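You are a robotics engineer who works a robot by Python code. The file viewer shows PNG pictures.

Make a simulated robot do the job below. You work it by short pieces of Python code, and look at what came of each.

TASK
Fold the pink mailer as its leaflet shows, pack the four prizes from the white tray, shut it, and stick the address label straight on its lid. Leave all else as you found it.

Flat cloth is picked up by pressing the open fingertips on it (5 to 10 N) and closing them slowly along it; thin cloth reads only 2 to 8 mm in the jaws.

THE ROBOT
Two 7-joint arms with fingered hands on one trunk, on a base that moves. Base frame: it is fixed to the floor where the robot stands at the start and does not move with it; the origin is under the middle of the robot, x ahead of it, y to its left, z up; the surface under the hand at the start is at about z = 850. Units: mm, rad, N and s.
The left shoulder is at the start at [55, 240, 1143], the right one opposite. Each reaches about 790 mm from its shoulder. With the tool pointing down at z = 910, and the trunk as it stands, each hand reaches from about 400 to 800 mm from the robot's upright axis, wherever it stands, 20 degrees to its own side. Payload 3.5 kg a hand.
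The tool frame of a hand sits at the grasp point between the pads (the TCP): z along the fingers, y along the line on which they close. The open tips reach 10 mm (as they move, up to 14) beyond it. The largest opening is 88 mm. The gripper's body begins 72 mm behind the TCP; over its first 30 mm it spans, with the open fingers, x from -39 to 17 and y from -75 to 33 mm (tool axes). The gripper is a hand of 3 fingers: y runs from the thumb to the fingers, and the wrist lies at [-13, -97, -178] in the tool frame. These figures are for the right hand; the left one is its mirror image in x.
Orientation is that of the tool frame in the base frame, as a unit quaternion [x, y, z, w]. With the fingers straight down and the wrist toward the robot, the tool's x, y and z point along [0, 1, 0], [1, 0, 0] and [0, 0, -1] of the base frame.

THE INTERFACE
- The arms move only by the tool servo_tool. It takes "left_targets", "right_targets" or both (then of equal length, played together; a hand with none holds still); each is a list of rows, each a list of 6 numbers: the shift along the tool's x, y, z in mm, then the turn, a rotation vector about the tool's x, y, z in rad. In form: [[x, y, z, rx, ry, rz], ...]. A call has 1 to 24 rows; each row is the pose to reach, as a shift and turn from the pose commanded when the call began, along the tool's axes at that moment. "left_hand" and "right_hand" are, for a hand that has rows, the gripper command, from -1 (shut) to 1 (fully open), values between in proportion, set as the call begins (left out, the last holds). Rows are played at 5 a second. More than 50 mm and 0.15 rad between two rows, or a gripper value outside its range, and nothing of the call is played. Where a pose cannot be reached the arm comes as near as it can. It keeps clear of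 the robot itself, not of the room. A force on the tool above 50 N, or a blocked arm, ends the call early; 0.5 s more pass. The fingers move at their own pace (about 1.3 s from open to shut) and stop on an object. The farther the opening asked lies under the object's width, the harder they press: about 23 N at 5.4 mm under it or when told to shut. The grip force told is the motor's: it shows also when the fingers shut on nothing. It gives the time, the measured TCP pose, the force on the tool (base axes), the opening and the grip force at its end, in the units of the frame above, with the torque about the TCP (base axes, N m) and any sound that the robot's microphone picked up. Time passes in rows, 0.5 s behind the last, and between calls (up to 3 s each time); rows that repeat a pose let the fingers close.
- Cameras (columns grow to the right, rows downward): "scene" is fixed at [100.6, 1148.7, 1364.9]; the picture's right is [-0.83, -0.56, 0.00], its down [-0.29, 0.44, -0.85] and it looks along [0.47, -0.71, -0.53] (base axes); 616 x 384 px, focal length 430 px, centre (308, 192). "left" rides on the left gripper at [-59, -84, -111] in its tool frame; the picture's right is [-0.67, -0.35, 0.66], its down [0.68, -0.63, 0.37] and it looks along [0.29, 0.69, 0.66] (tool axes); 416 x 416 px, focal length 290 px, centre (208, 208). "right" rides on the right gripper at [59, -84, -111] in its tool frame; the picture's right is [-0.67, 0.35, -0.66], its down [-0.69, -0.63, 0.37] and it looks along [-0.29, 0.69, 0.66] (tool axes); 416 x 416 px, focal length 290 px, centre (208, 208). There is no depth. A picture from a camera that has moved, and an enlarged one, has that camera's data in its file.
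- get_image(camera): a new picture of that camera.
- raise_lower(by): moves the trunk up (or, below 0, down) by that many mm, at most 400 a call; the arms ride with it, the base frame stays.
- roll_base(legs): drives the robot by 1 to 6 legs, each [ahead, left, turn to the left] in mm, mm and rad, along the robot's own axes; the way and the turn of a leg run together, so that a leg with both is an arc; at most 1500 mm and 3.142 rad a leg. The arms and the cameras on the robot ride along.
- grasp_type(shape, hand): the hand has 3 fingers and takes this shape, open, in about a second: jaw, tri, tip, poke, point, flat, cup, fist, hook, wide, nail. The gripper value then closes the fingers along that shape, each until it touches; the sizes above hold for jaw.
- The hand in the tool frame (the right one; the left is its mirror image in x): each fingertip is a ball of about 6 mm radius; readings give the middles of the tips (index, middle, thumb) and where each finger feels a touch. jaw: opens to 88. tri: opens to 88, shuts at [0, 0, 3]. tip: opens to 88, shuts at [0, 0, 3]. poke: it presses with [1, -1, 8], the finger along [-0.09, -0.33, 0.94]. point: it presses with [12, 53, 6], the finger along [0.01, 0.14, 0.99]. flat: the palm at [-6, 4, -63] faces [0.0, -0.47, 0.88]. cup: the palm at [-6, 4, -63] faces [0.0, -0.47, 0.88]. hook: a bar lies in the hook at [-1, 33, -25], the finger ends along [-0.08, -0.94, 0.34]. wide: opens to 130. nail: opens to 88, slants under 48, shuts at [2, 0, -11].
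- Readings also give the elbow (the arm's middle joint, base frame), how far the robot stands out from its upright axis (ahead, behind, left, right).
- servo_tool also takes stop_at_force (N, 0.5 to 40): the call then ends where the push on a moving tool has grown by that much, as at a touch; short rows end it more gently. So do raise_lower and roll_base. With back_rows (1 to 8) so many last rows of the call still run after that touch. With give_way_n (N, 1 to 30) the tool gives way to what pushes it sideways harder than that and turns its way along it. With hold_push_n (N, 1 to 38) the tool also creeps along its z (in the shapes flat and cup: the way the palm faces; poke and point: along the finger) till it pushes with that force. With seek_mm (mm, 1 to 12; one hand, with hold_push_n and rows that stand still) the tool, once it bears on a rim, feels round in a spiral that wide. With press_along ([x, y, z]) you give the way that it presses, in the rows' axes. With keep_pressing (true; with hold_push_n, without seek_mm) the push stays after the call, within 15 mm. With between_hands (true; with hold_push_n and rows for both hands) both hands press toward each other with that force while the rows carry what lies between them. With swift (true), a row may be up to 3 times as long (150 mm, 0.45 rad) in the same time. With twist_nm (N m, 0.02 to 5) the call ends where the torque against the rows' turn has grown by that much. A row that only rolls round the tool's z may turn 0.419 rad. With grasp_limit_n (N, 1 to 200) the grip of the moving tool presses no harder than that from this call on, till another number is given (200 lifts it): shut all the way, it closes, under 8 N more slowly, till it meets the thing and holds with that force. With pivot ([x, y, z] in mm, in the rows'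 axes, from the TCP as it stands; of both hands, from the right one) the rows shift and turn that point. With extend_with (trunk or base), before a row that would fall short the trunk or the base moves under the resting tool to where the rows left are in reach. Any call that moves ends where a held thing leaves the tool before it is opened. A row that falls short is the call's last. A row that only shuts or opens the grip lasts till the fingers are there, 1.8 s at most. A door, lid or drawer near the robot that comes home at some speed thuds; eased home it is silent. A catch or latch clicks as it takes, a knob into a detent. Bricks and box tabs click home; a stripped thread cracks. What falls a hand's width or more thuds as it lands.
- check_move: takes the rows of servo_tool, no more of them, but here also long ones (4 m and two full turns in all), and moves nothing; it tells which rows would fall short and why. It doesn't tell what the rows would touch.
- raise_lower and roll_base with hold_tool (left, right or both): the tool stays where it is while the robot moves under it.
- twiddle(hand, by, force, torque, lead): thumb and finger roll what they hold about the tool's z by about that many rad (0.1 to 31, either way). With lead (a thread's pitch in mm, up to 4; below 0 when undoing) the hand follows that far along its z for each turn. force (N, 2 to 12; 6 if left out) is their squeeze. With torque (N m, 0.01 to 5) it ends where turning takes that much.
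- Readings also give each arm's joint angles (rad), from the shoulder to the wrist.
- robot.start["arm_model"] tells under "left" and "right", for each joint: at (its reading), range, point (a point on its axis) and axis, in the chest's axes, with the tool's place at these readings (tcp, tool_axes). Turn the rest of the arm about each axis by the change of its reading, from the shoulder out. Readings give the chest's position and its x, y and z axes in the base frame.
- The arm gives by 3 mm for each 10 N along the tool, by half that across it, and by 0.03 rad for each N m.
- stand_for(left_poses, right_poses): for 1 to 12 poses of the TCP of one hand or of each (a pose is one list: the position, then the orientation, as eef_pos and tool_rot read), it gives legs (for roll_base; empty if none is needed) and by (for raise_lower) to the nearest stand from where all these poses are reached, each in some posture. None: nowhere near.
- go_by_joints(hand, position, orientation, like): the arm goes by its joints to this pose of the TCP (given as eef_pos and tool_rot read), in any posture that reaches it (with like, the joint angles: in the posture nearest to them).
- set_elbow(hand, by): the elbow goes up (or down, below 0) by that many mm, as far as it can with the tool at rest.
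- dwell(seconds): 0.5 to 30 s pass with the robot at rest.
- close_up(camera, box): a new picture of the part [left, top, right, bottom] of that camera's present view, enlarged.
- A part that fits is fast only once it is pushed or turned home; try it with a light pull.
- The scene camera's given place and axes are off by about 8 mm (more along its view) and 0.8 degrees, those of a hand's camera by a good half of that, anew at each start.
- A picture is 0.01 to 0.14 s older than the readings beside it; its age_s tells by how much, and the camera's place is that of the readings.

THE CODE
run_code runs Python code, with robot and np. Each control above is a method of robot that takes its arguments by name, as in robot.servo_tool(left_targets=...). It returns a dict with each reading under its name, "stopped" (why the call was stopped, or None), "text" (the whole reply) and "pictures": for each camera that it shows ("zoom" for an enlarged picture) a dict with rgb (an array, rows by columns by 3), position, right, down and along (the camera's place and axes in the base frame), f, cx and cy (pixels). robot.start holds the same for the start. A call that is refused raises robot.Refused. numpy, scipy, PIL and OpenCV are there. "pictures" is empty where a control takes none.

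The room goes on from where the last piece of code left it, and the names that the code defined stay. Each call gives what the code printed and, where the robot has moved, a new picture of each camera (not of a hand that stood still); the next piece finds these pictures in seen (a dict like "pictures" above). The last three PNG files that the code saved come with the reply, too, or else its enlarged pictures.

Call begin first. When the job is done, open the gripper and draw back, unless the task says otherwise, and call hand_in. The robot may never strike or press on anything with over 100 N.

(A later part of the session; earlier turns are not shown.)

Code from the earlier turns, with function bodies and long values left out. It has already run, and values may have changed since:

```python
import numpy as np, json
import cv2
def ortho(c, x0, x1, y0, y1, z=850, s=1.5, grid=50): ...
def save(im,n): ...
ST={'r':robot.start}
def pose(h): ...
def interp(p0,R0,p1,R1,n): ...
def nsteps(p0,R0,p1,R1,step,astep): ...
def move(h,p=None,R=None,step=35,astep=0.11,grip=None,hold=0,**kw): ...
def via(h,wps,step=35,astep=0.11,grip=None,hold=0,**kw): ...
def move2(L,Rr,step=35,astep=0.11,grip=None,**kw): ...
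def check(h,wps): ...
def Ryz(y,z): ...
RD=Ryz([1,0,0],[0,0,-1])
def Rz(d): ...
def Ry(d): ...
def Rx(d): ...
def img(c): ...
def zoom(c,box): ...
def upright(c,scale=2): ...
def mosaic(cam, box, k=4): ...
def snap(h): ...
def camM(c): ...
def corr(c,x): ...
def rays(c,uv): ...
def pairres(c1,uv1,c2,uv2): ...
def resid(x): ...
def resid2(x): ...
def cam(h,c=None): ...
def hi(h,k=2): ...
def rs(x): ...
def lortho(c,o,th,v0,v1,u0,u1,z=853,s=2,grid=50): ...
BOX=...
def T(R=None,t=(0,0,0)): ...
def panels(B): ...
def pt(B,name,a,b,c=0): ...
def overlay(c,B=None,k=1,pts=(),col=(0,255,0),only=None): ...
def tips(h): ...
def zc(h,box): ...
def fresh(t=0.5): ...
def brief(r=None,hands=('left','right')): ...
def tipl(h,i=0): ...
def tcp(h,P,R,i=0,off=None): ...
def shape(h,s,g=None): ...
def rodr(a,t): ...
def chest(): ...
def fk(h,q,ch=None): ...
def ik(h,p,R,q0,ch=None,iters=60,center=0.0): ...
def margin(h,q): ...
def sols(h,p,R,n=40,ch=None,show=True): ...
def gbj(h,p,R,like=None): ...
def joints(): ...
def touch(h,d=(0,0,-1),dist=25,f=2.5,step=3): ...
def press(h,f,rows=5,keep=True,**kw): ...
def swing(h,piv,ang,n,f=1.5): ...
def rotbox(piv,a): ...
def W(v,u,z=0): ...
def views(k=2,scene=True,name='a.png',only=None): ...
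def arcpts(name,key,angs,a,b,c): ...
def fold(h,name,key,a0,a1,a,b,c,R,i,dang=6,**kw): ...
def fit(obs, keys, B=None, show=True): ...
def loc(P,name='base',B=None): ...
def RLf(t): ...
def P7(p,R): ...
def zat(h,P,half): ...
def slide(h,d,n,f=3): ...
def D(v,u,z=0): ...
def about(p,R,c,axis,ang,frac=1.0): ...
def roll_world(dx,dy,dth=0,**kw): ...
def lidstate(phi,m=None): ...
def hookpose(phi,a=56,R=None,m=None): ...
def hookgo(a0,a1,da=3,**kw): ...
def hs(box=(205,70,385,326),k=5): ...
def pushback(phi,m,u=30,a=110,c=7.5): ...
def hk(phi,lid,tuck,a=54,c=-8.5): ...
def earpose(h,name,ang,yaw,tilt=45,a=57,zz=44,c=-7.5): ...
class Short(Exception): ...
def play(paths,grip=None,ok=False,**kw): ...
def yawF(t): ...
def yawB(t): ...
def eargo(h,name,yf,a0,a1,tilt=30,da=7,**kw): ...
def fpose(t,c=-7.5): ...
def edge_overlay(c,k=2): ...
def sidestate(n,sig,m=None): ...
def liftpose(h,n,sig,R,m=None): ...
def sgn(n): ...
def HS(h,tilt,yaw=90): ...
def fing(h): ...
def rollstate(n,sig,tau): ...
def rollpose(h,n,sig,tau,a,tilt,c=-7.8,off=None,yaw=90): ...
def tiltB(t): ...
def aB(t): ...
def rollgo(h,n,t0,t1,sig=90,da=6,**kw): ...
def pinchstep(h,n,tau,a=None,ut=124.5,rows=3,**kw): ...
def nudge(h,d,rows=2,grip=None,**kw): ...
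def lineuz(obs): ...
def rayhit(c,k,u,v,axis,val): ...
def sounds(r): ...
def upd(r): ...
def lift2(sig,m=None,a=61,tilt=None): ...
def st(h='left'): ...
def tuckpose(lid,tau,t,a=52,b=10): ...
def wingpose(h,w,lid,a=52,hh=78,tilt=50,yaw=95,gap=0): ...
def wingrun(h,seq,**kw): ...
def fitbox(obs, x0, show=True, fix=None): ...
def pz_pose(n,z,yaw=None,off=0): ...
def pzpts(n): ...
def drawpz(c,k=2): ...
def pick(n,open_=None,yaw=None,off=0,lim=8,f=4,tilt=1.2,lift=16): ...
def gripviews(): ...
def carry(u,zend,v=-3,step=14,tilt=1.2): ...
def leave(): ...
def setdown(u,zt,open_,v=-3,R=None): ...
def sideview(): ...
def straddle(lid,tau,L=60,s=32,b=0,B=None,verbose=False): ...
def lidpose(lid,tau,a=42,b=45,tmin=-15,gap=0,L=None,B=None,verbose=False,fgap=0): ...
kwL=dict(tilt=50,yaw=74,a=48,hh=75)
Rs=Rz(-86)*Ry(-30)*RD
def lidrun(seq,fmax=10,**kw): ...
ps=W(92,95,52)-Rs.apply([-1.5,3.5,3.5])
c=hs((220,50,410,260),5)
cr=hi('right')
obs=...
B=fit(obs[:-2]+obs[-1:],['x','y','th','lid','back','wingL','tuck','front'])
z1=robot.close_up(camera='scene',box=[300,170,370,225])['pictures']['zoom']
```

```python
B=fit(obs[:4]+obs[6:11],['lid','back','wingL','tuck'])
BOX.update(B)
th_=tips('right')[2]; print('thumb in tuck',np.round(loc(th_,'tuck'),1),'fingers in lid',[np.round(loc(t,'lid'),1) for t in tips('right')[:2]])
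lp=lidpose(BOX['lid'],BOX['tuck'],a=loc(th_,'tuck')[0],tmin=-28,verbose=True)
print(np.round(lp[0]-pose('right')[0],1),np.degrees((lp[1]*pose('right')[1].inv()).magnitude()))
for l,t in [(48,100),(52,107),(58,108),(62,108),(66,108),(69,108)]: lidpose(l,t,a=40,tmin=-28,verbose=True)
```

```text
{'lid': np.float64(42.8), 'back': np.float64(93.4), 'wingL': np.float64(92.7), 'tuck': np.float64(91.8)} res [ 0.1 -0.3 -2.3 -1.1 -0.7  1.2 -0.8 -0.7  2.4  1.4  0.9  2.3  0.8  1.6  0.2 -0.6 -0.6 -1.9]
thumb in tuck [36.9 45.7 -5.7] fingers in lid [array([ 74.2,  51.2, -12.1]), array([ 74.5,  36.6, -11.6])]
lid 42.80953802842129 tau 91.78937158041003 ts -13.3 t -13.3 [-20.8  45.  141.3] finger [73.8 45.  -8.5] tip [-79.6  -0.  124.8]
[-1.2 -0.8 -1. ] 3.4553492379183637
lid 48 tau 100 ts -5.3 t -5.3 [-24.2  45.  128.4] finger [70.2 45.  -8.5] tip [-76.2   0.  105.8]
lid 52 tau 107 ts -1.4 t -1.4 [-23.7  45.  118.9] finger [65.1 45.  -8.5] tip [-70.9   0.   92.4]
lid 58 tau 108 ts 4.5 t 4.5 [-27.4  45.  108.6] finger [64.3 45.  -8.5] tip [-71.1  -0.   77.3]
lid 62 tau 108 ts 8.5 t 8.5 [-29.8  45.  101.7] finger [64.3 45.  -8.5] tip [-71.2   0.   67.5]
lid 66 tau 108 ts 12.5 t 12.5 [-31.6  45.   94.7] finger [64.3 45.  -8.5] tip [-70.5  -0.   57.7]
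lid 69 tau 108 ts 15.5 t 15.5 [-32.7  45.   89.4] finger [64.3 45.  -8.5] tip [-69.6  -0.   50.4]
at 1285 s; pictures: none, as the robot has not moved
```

```python
lidrun([(46,97,-28),(49,103,-28),(53,108,-28),(56,109,-28)],a=38.5)
cr=hi('right'); 
z1=robot.close_up(camera='scene',box=[305,160,395,216])['pictures']['zoom']
save(np.hstack([cr['rgb'],overlay(cr)]),'a.png')
c=hs((250,120,410,260),6); save(np.hstack([c['rgb'],overlay(c)]),'b.png')
brief()
```

```text
46 97 [-1.2 -0.   2.9] [[5.1, 42.0, 7.9], [-8.6, 41.6, 8.4], [0.1, -40.8, 4.5]] [-1.6  0.2  0.7] [0.3, 1.0, 0.4] 
49 103 [-2.5 -0.   3.2] [[5.2, 42.2, 8.6], [-8.7, 42.3, 7.6], [-0.1, -42.0, 4.2]] [ 2.1 -0.1  0.4] [0.8, 0.5, 1.3] 
53 108 [-2.2 -0.1  4.3] [[4.9, 43.2, 7.7], [-8.9, 44.1, 7.5], [0.9, -40.6, 3.7]] [-0.3 -0.1  0.4] [0.2, 0.1, -0.1] 
56 109 [-2.7 -0.6  4.8] [[4.6, 42.2, 7.3], [-10.0, 43.9, 8.8], [0.7, -33.9, -14.8]] [-0.6  1.1 -0.8] [-0.7, 0.3, 0.9] 
t=1291.0 stopped=None
 left: p=[556.4, 597.3, 906.2] y=[0.06, -0.86, 0.5] z=[0.04, -0.5, -0.87] F=[0.4, 0.59, 0.22] gap=0.0 gf=0.0 touch=[None, None, [-7.0, -6.5, -25.6]]
 right: p=[444.4, 544.4, 963.4] y=[1.0, -0.01, 0.03] z=[0.03, 0.0, -1.0] F=[-2.68, -0.57, 4.81] gap=78.8 gf=0.1 touch=[[4.6, 42.2, 7.3], [-10.0, 43.9, 8.8], [0.7, -33.9, -14.8]]
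at 1291 s; pictures: scene, right, a.png, b.png
```

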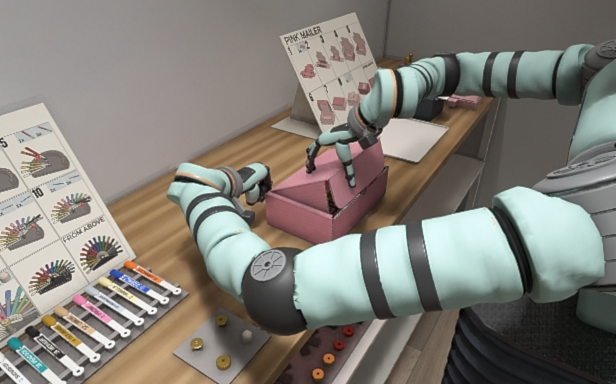

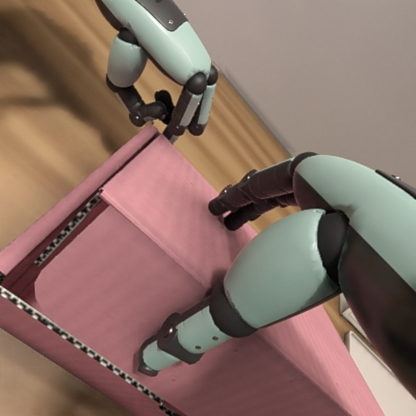

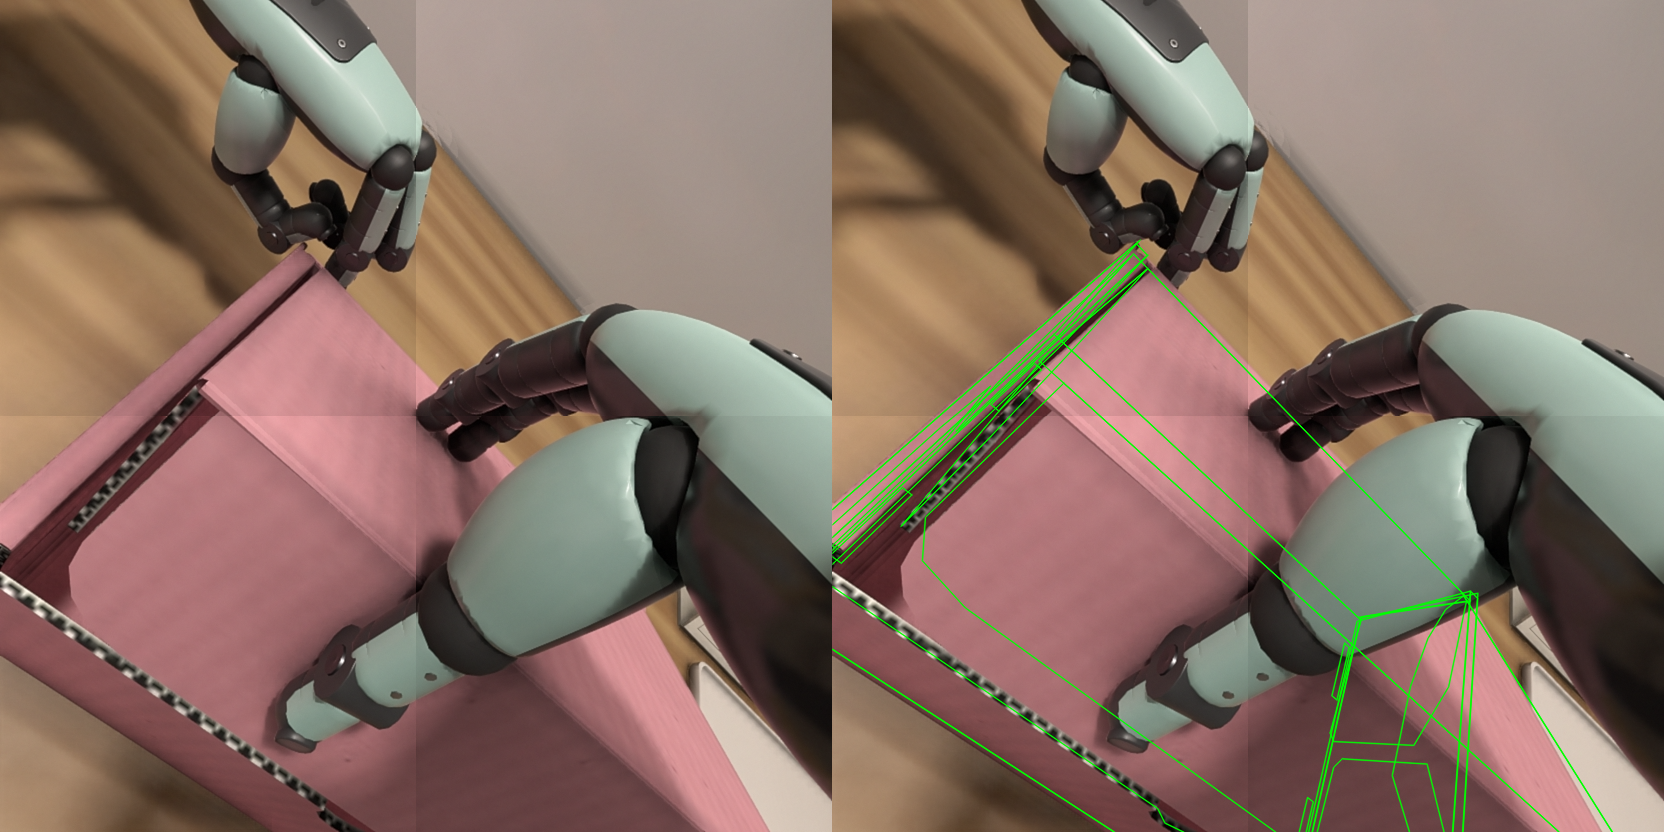

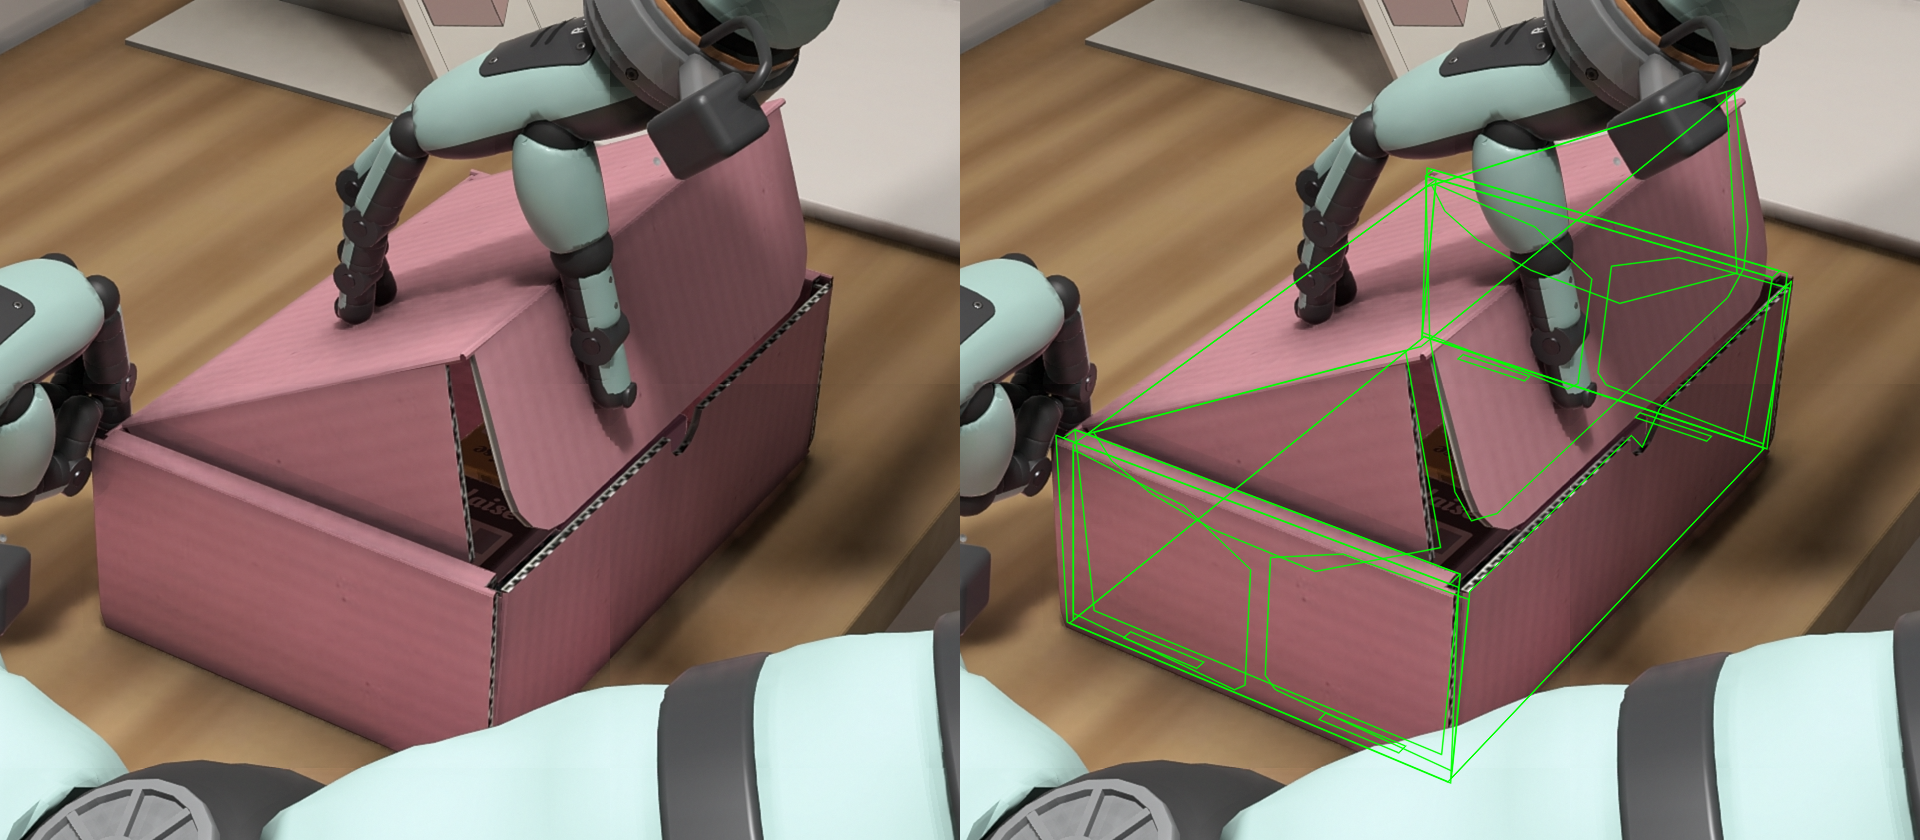

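```python
def tuckviews():
    a=zat('right',W(-75,75,73),45); b=robot.close_up(camera='scene',box=[325,180,375,222])['pictures']['zoom']
    d=robot.close_up(camera='scene',box=[355,155,405,197])['pictures']['zoom']
    return np.hstack([cv2.resize(x['rgb'],(int(480*x['rgb'].shape[1]/x['rgb'].shape[0]),480),interpolation=cv2.INTER_CUBIC) for x in (a,b,d)])
t0=tuckviews()
p,R=lidpose(56,109,a=38.5,tmin=-28)
p=p+D(2.8,0,0)
move('right',p,R,step=1.5,hold=3)
brief()
t1=tuckviews()
save(np.vstack([t0,t1]),'a.png')
```

```text
t=1292.7 stopped=None
 left: p=[556.8, 597.4, 906.3] y=[0.06, -0.86, 0.5] z=[0.04, -0.5, -0.87] F=[2.96, 0.74, 0.77] gap=0.0 gf=0.0 touch=[[-7.5, 9.7, -15.4], None, [-5.6, -5.7, -23.3]]
 right: p=[450.4, 541.8, 962.6] y=[1.0, 0.0, 0.02] z=[0.02, -0.0, -1.0] F=[-3.68, -1.44, 4.3] gap=75.8 gf=0.0 touch=[[5.5, 42.2, 7.6], [-8.5, 45.2, 8.7], [0.2, -40.0, 4.0]]
at 1293 s; pictures: scene, right
```

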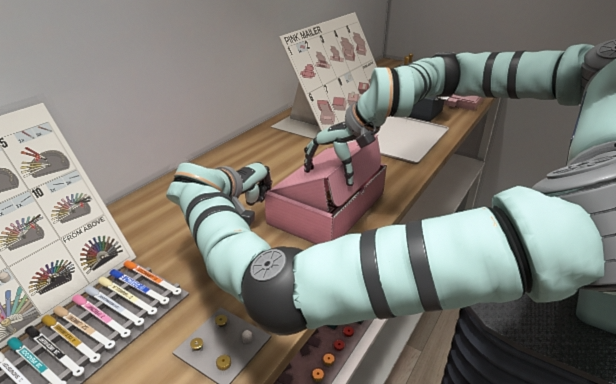

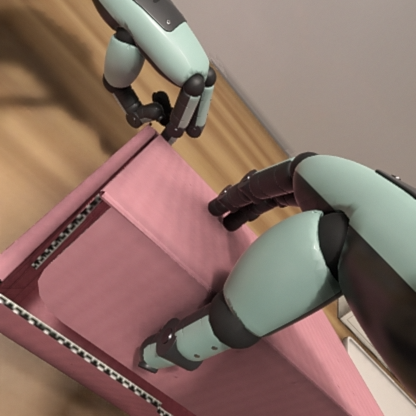

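```python
t1=tuckviews()
print(t0.shape,t1.shape)
save(t1,'c.png')
c=hs((250,120,410,260),6); save(np.hstack([c['rgb'],overlay(c)]),'b.png')
```

```text
(480, 2020, 3) (480, 2020, 3)
at 1293 s; pictures: b.png
```

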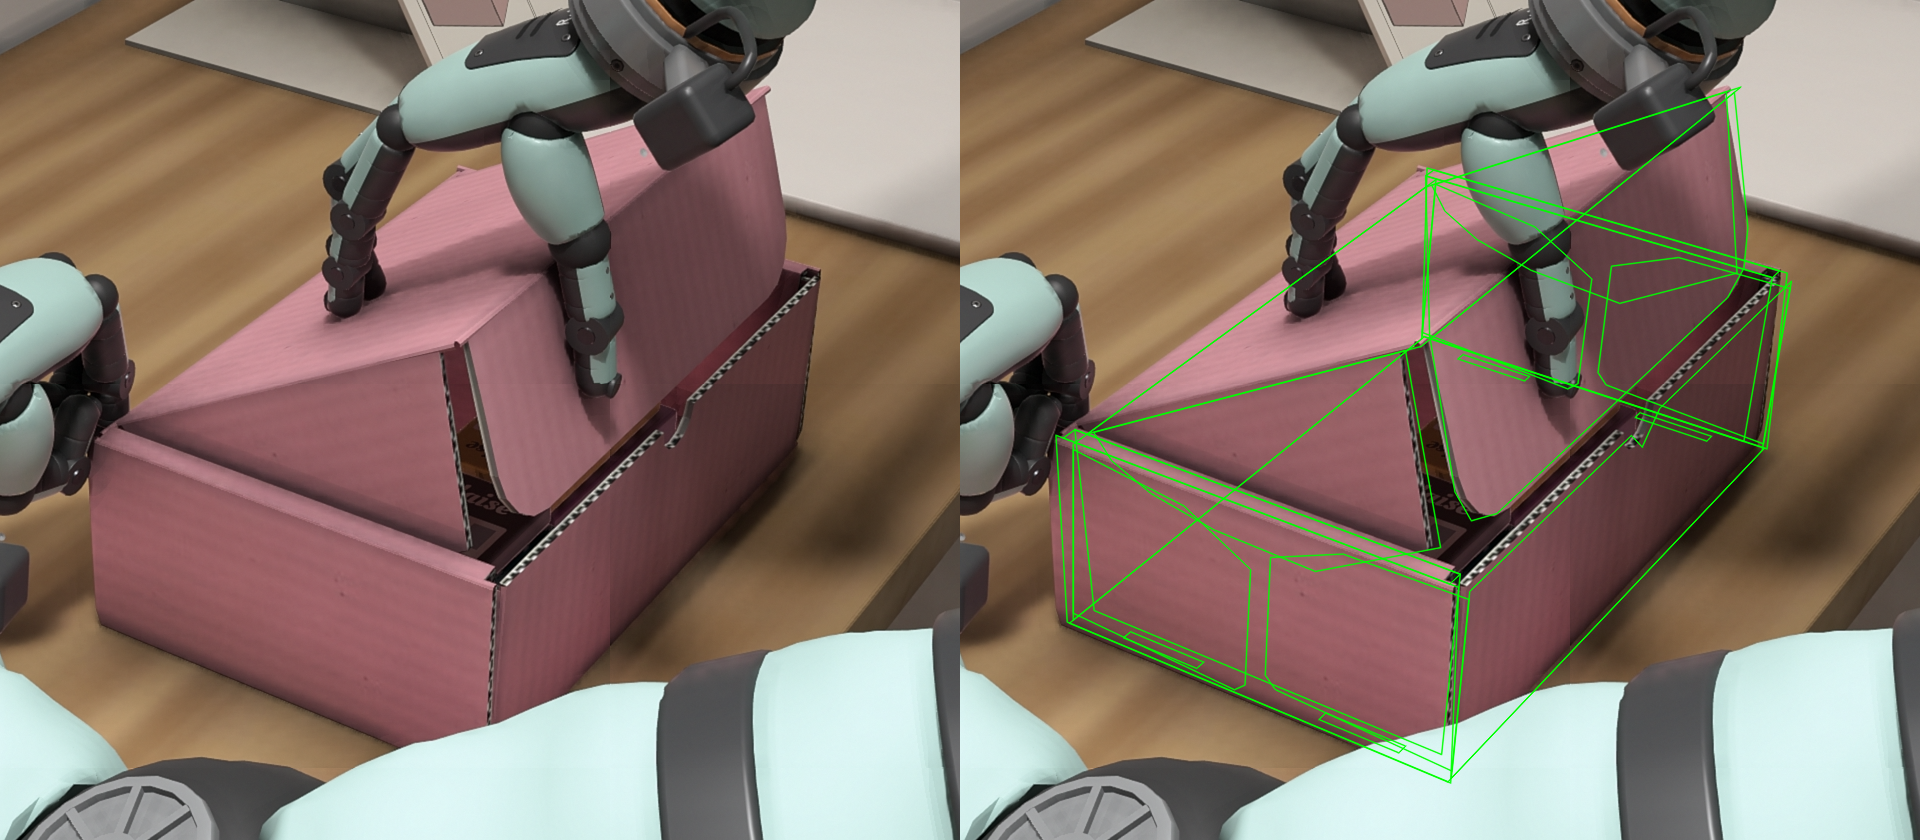

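```python
hinge=pt(BOX,'lid',0,45)+D(3,0,0)
ax=D(0,1,0); ax=ax/np.linalg.norm(ax)
p0,R0=p.copy(),R
from scipy.spatial.transform import Rotation as Rot
def turned(p0,R0,deg):
    Q=Rot.from_rotvec(-ax*np.radians(deg)); return hinge+Q.apply(p0-hinge),Q*R0
for d in [3,6,8.5]:
    move('right',*turned(p0,R0,d),step=2,astep=0.02,hold=2,stop_at_force=6)
    print(d,ST['r'].get('right_mean force'),ST['r'].get('right_touch'),ST['r']['left_contact_force'])
BOX['lid']=64.5
c=hs((250,120,410,260),6); save(c['rgb'],'b.png')
save(hi('right')['rgb'],'a.png')
```

```text
3 [-1.43, -1.16, 2.55] [[5.0, 41.6, 8.3], [-11.0, 44.2, 7.4], [-1.1, -38.3, 4.2]] [2.9, -1.3, 0.9]
6 [-2.77, -0.34, 3.81] [[4.9, 42.2, 7.8], [-10.7, 42.5, 9.0], [0.4, -41.2, 3.9]] [1.5, -0.3, -0.4]
8.5 [-2.47, 0.43, 3.53] [[4.9, 41.6, 7.8], [-11.9, 45.6, 8.7], [0.0, -39.2, 4.0]] [0.7, 0.8, 0.7]
at 1297 s; pictures: scene, right, b.png, a.png
```

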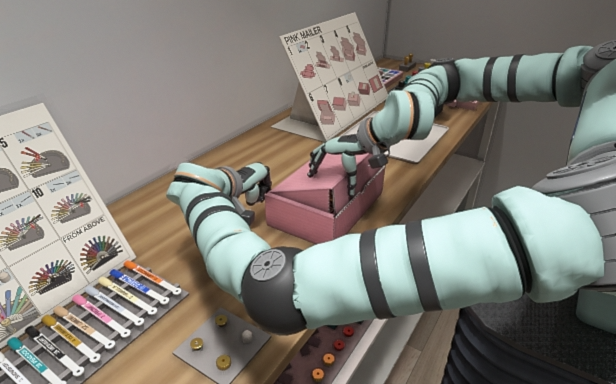

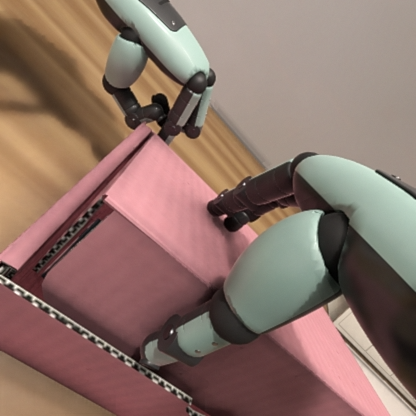

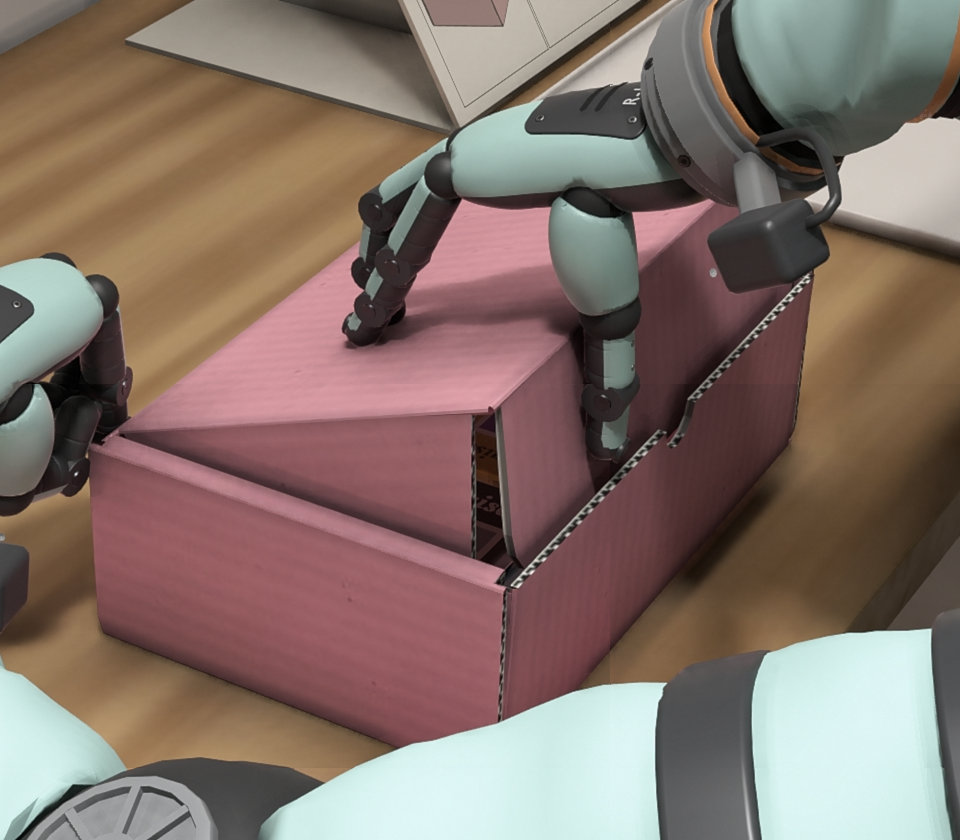

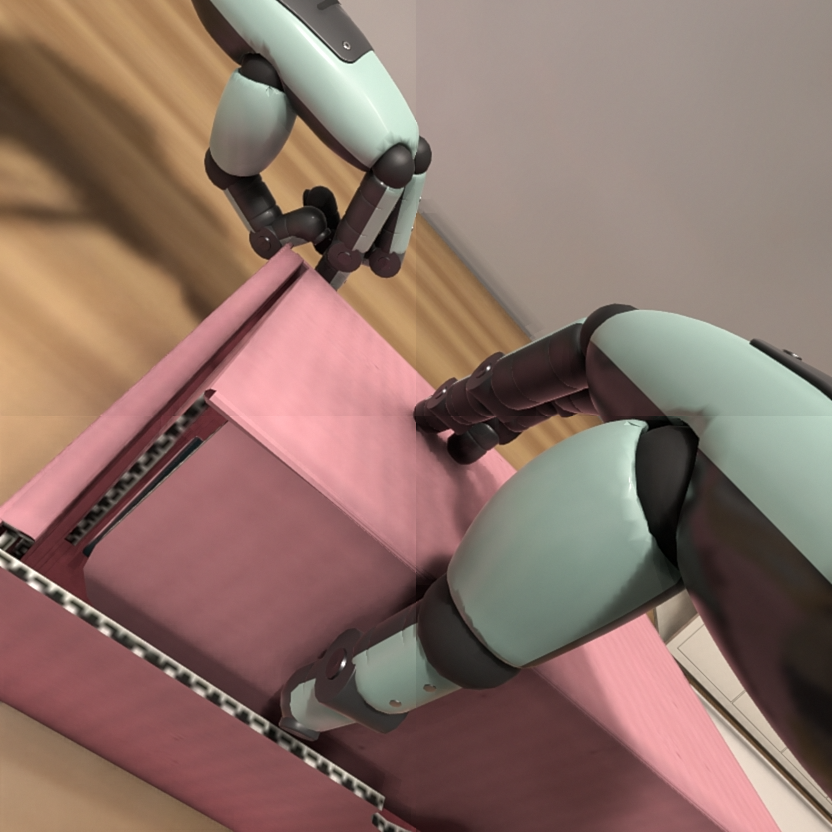

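```python
pc,Rc=turned(p0,R0,8.5)
FO=np.array([-2,45.,2.5])
Pf=pc+Rc.apply(FO)
dv=(Pf-hinge); dl=np.array([dv@D(1,0,0),dv@D(0,1,0),dv[2]])
r0=np.hypot(dl[0],dl[2]); a0=np.degrees(np.arctan2(-dl[0],dl[2])); t0_=np.degrees(np.arcsin(Rc.apply([0,1,0])[2]))
print(r0,a0,t0_,dl)
def fpose(r,ang,t,b=dl[1]):
    P=hinge+D(-r*np.sin(np.radians(ang)),b,r*np.cos(np.radians(ang)))
    R=Rz(BOX['th'])*Ry(-t)*RD
    return P-R.apply(FO),R
for r,ang,t in [(r0+5,a0+1.5,t0_-3),(r0+10,a0+4,t0_-10),(r0+12,a0+7,t0_-18),(r0+12,a0+11,t0_-18)]:
    move('right',*fpose(r,ang,t),step=3,astep=0.03,hold=2)
    print(round(r),round(ang,1),ST['r'].get('right_mean force'),ST['r'].get('right_touch'),ST['r']['left_contact_force'],ST['r'].get('heard',''))
c=hs((250,120,410,260),6); save(c['rgb'],'b.png')
save(hi('right')['rgb'],'a.png')
```

```text
63.34107763459918 60.541410480440625 9.901380636294197 [-55.2  -2.   31.2]
68 62.0 [0.99, 0.4, 2.88] [[5.5, 41.6, 7.9], [-11.2, 45.9, 9.0], [0.2, -37.3, 5.5]] [0.0, 0.4, 0.6] 
  STOP: stopped in row 7 (right hand): the held thing left the tool; the commanded pose is now the measured one
Traceback (most recent call last):
  File "code174", line 12, in <module>
    move('right',*fpose(r,ang,t),step=3,astep=0.03,hold=2)
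    ~~~~^^^^^^^^^^^^^^^^^^^^^^^^^^^^^^^^^^^^^^^^^^^^^^^^^^
  File "code3", line 43, in move
    return play({h:pp},{h:grip},**kw)
  File "code63", line 10, in play
    if bad and not ok: raise Short('move ended short')
                       ^^^^^^^^^^^^^^^^^^^^^^^^^^^^^^^
Short: move ended short
at 1301 s; pictures: scene, right
```

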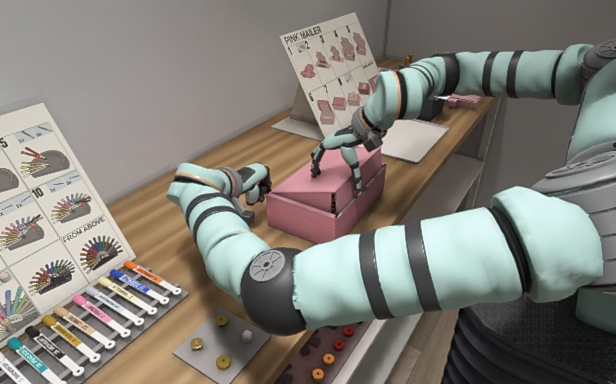

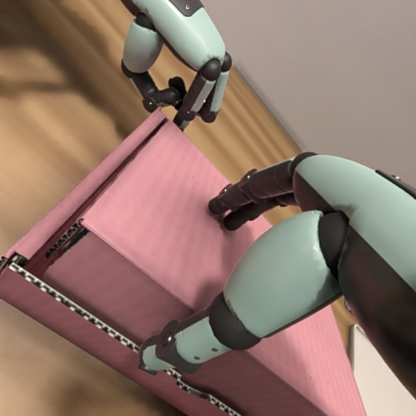

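```python
brief()
rr=r0+10
for r,ang,t in [(rr,a0+7,t0_-17),(rr,a0+11,t0_-20),(rr,a0+15,t0_-20)]:
    move('right',*fpose(r,ang,t),step=2,astep=0.03,hold=2)
    print(round(r),round(ang,1),ST['r'].get('right_mean force'),ST['r'].get('right_touch'),ST['r']['left_contact_force'],ST['r'].get('heard',''))
c=hs((250,120,410,260),6); save(c['rgb'],'b.png')
save(hi('right')['rgb'],'a.png')
```

```text
t=1300.9 stopped=stopped in row 7 (right hand): the held thing left the tool; the commanded pose is now the measured one
 left: p=[556.1, 597.1, 904.4] y=[0.06, -0.87, 0.5] z=[0.04, -0.5, -0.87] F=[0.18, -0.03, 0.24] gap=0.0 gf=0.1 touch=None
 right: p=[433.4, 543.0, 958.6] y=[1.0, -0.0, -0.0] z=[-0.0, -0.0, -1.0] F=[1.96, -0.42, 2.67] gap=75.3 gf=0.0 touch=None
73 67.5 [1.94, 0.7, 2.42] [None, [-10.6, 48.2, 9.5], None] [0.3, -0.5, 0.3] 
73 71.5 [1.29, 0.23, 1.99] [None, [-8.5, 45.0, 10.2], None] [0.8, -0.9, -0.5] 
73 75.5 [0.03, -0.43, 2.08] [None, [-8.4, 45.4, 9.4], None] [-0.3, -0.3, -0.5]
at 1304 s; pictures: scene, right, b.png, a.png
```

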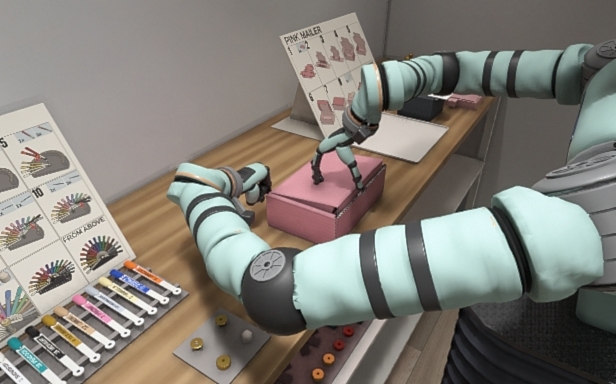

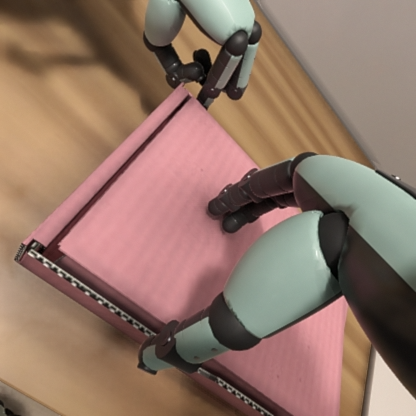

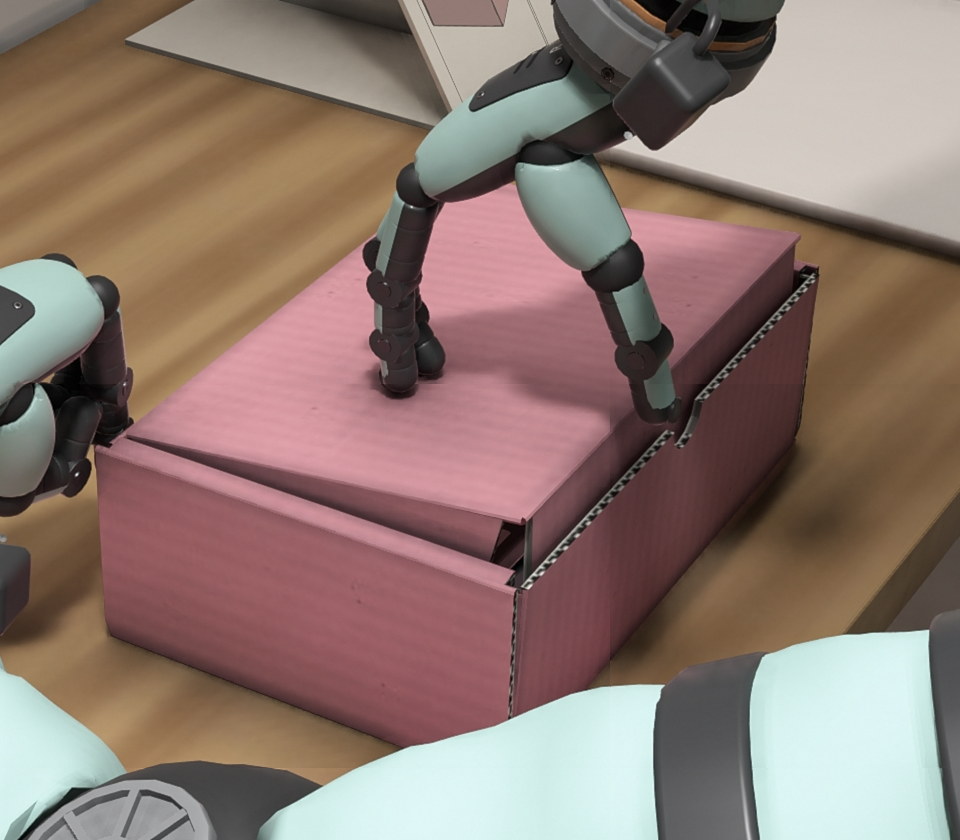

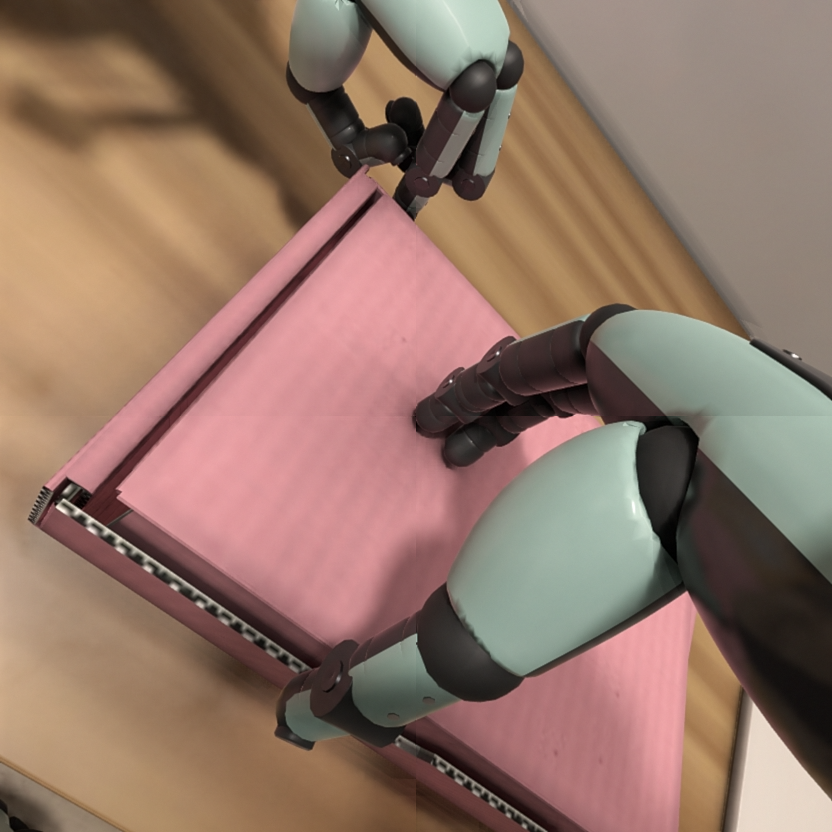

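```python
for ang in [79,82,84,86]:
    move('right',*fpose(rr,ang,t0_-22),step=1.5,astep=0.03,hold=3)
    F=ST['r'].get('right_mean force')
    print(ang,F,ST['r'].get('right_touch'),np.round(loc(tips('right')[1]),1),ST['r'].get('heard',''))
    if F[2]>6: break
c=hs((250,120,410,260),6); save(c['rgb'],'b.png')
save(hi('right')['rgb'],'a.png')
```

```text
79 [0.28, 0.15, 1.78] [None, [-9.5, 48.0, 10.0], None] [ 1.1 38.4 84.1] 
82 [0.24, 0.67, 1.82] None [-3.  35.9 80.8] 
84 [-0.72, 0.23, 1.97] [None, [-6.2, 45.8, 10.3], None] [ 0.6 35.8 79.4] 
86 [-0.06, -0.53, 6.89] [None, [-8.1, 48.5, 10.1], None] [ 0.9 35.5 78.3]
at 1310 s; pictures: scene, right, b.png, a.png
```

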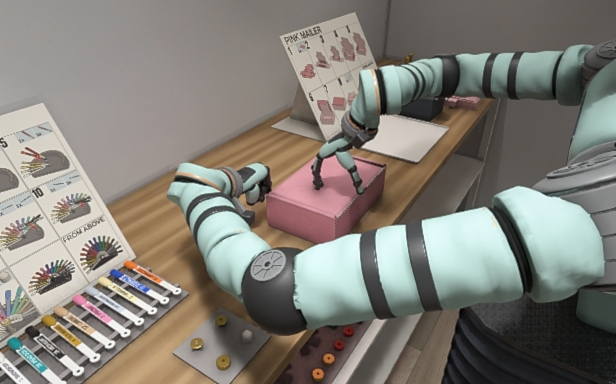

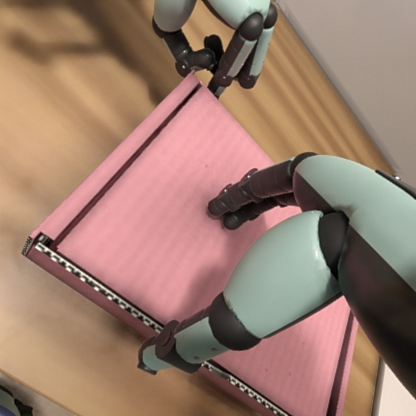

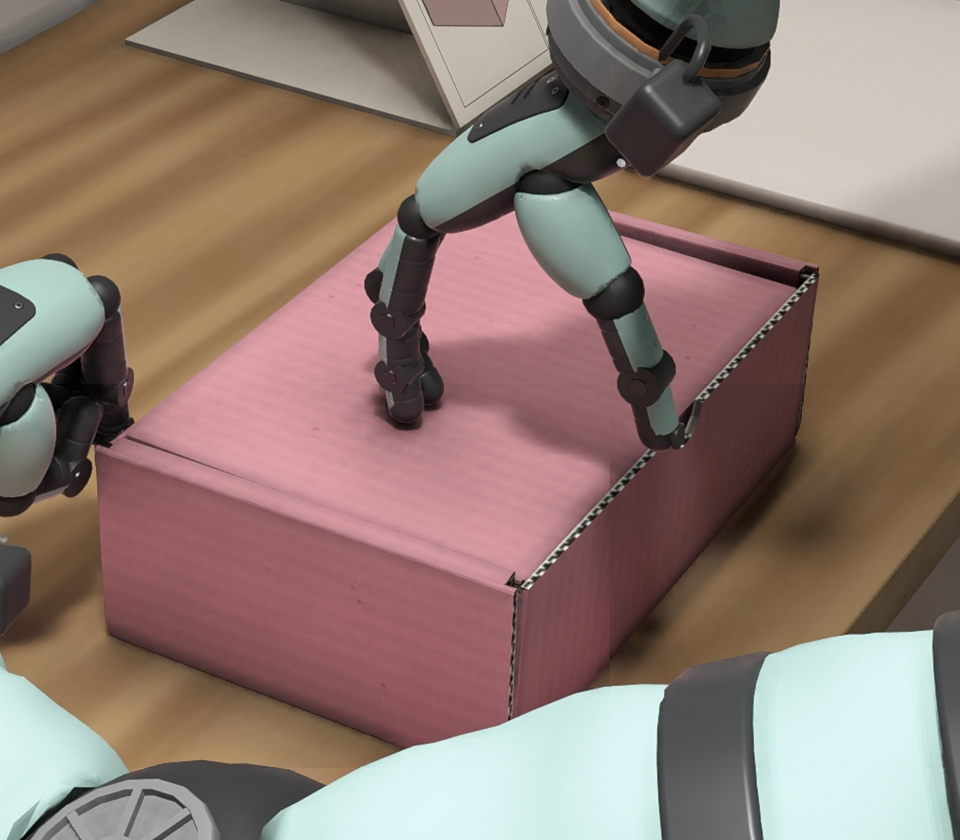

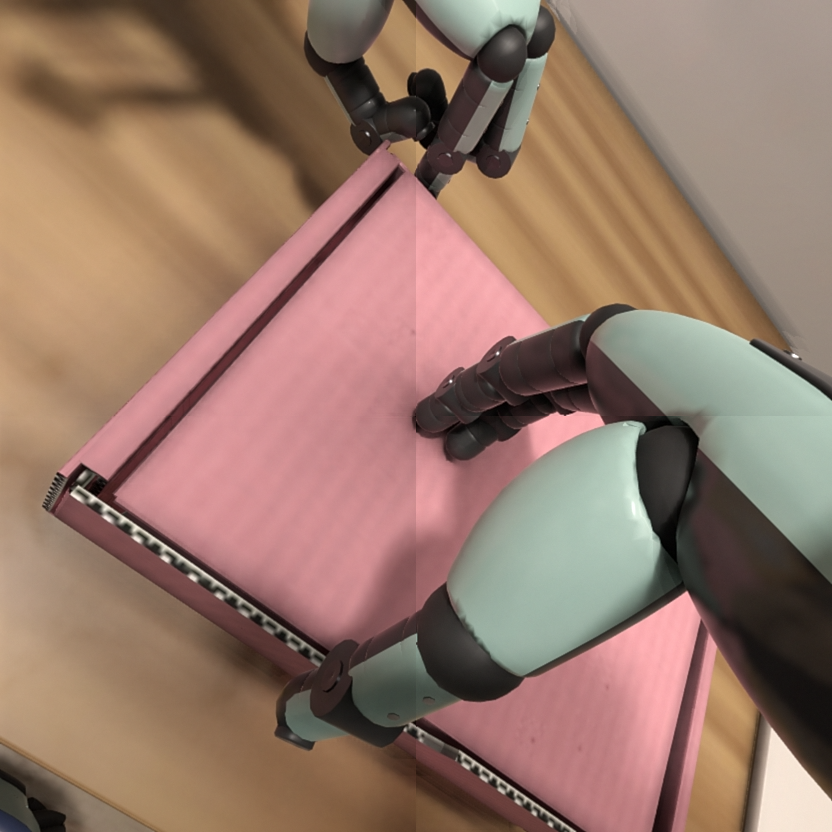

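```python
fresh(3)
p,R=pose('right')
for dz in [2,5,9,14]:
    move('right',p+[0,0,dz],R,step=1,hold=3)
    print(dz,ST['r'].get('right_mean force'),ST['r'].get('right_touch'),ST['r'].get('heard',''))
move('right',p+[0,0,45],R,step=8,hold=3)
pl,Rl=pose('left')
via('left',[(pl+[12,15,0],Rl),(pl+[5,70,40],Rl)],step=12)
fresh(3)
c=hs((250,120,410,260),6); save(c['rgb'],'b.png')
save(np.hstack([hi('left')['rgb'],hi('right')['rgb']]),'a.png')
```

```text
2 [0.18, 0.2, 0.94] None 
5 [0.17, 0.16, 0.28] None 
9 [-0.1, 0.02, 0.06] None 
14 [0.35, 0.19, 0.01] None
at 1327 s; pictures: scene, right, left, b.png, a.png
```

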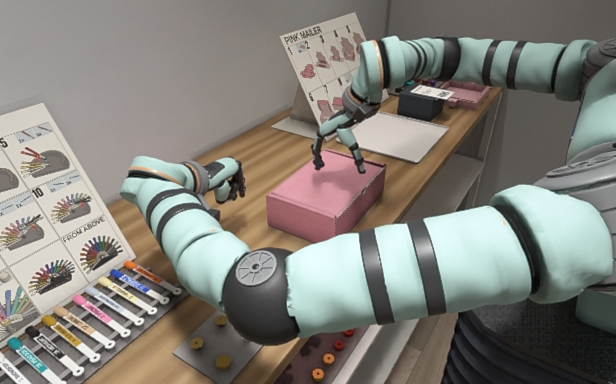

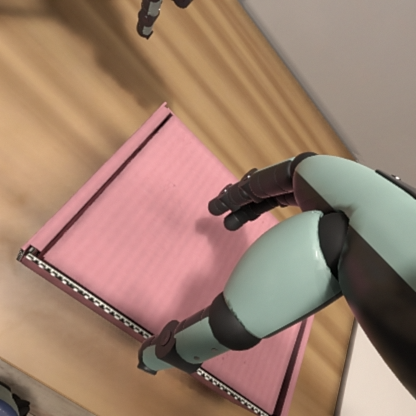

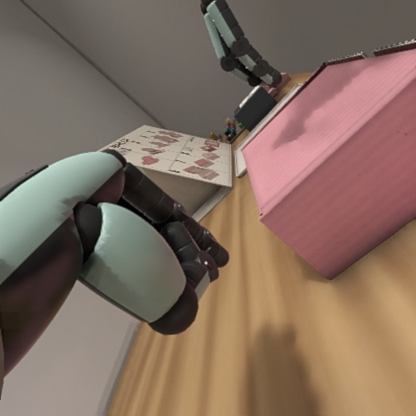

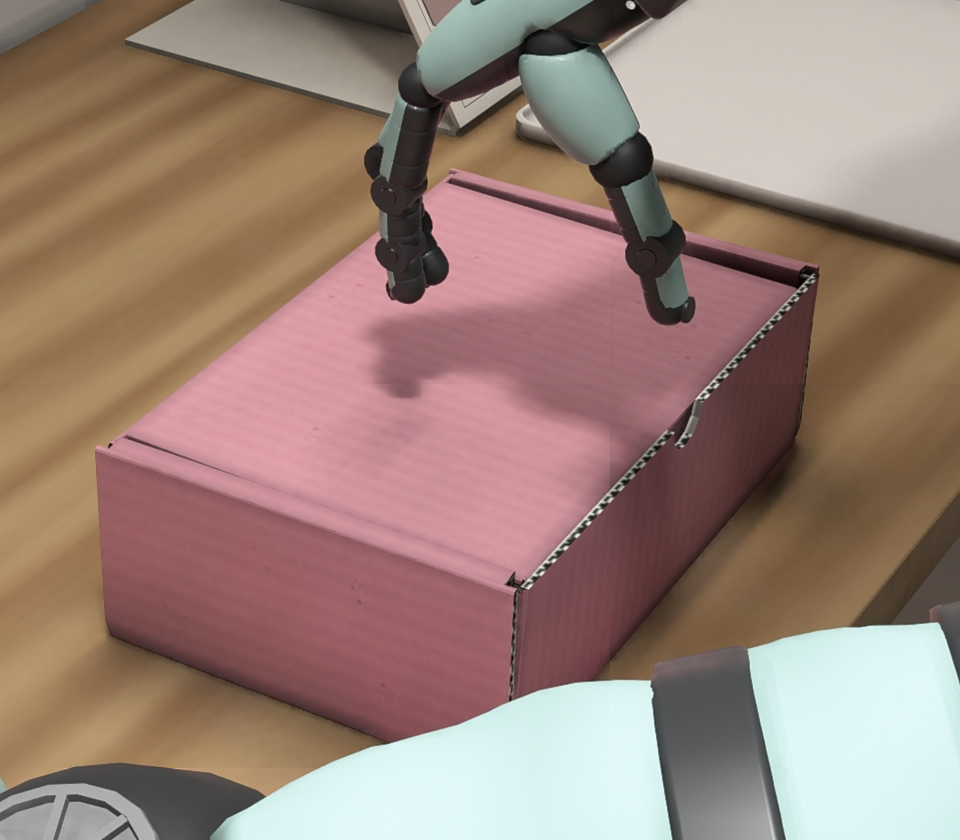

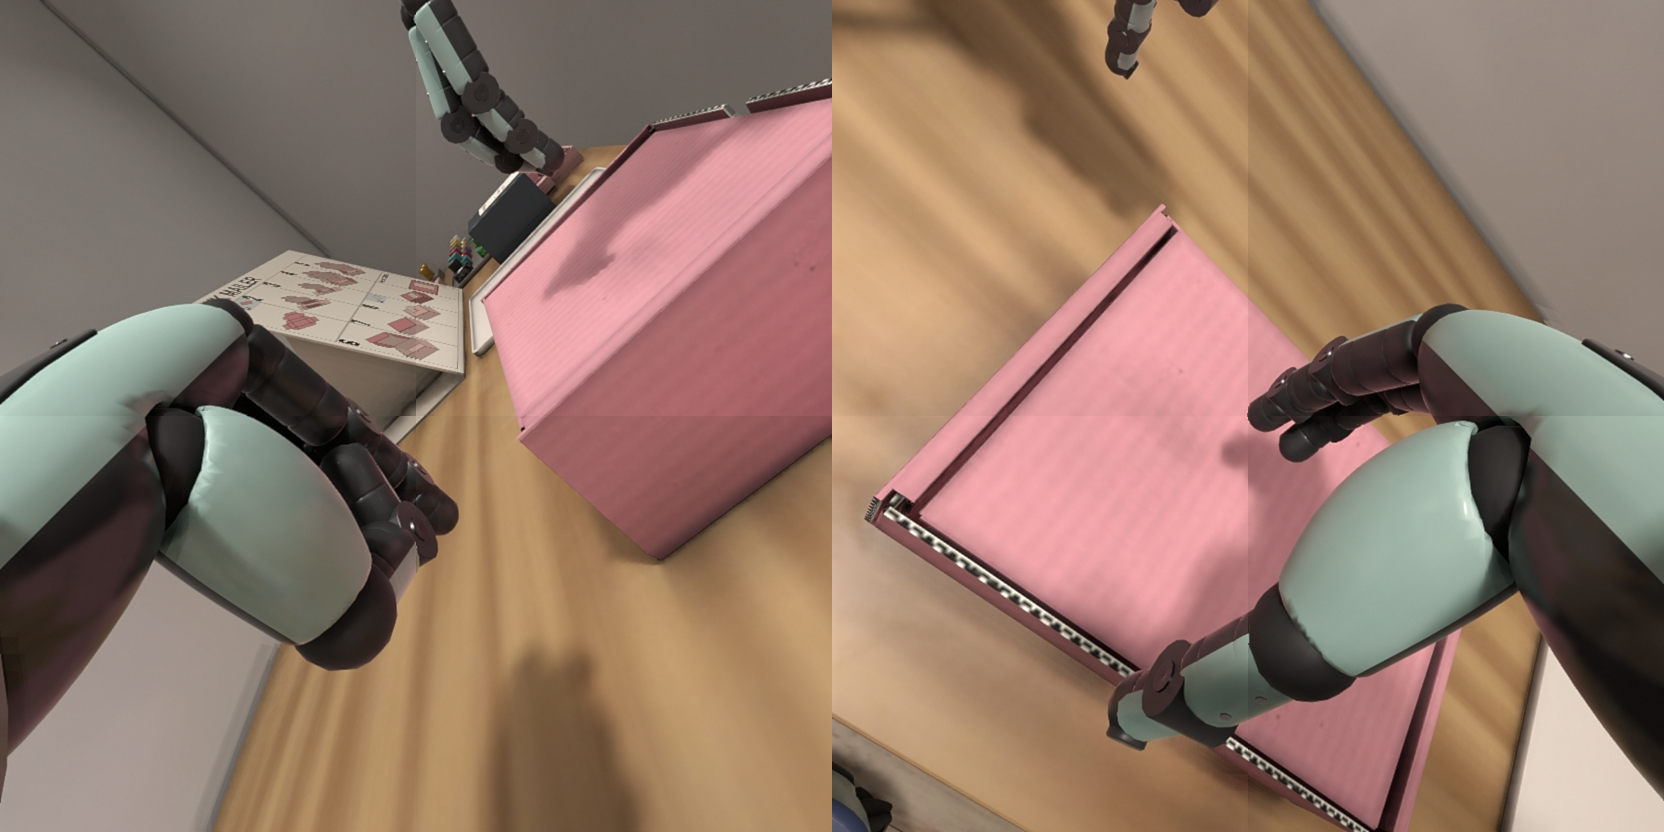

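```python
via('left',[(np.array([420,760,1060.]),Rz(-60)*Ry(-15)*RD)])
shape('left','jaw',0.5)
move('right',np.array([470,400,1080.]),Ry(8)*RD)
B1=hi('right')
SB=hs((255,135,400,255),6)
save(np.hstack([B1['rgb'],cv2.resize(SB['rgb'],None,fx=832/SB['rgb'].shape[0],fy=832/SB['rgb'].shape[0])]),'a.png')
save(ortho(B1,370,570,360,640,z=925,s=4),'b.png')
print(SB['rgb'].shape)
```

```text
(720, 870, 3)
at 1334 s; pictures: scene, right, left, a.png, b.png
```

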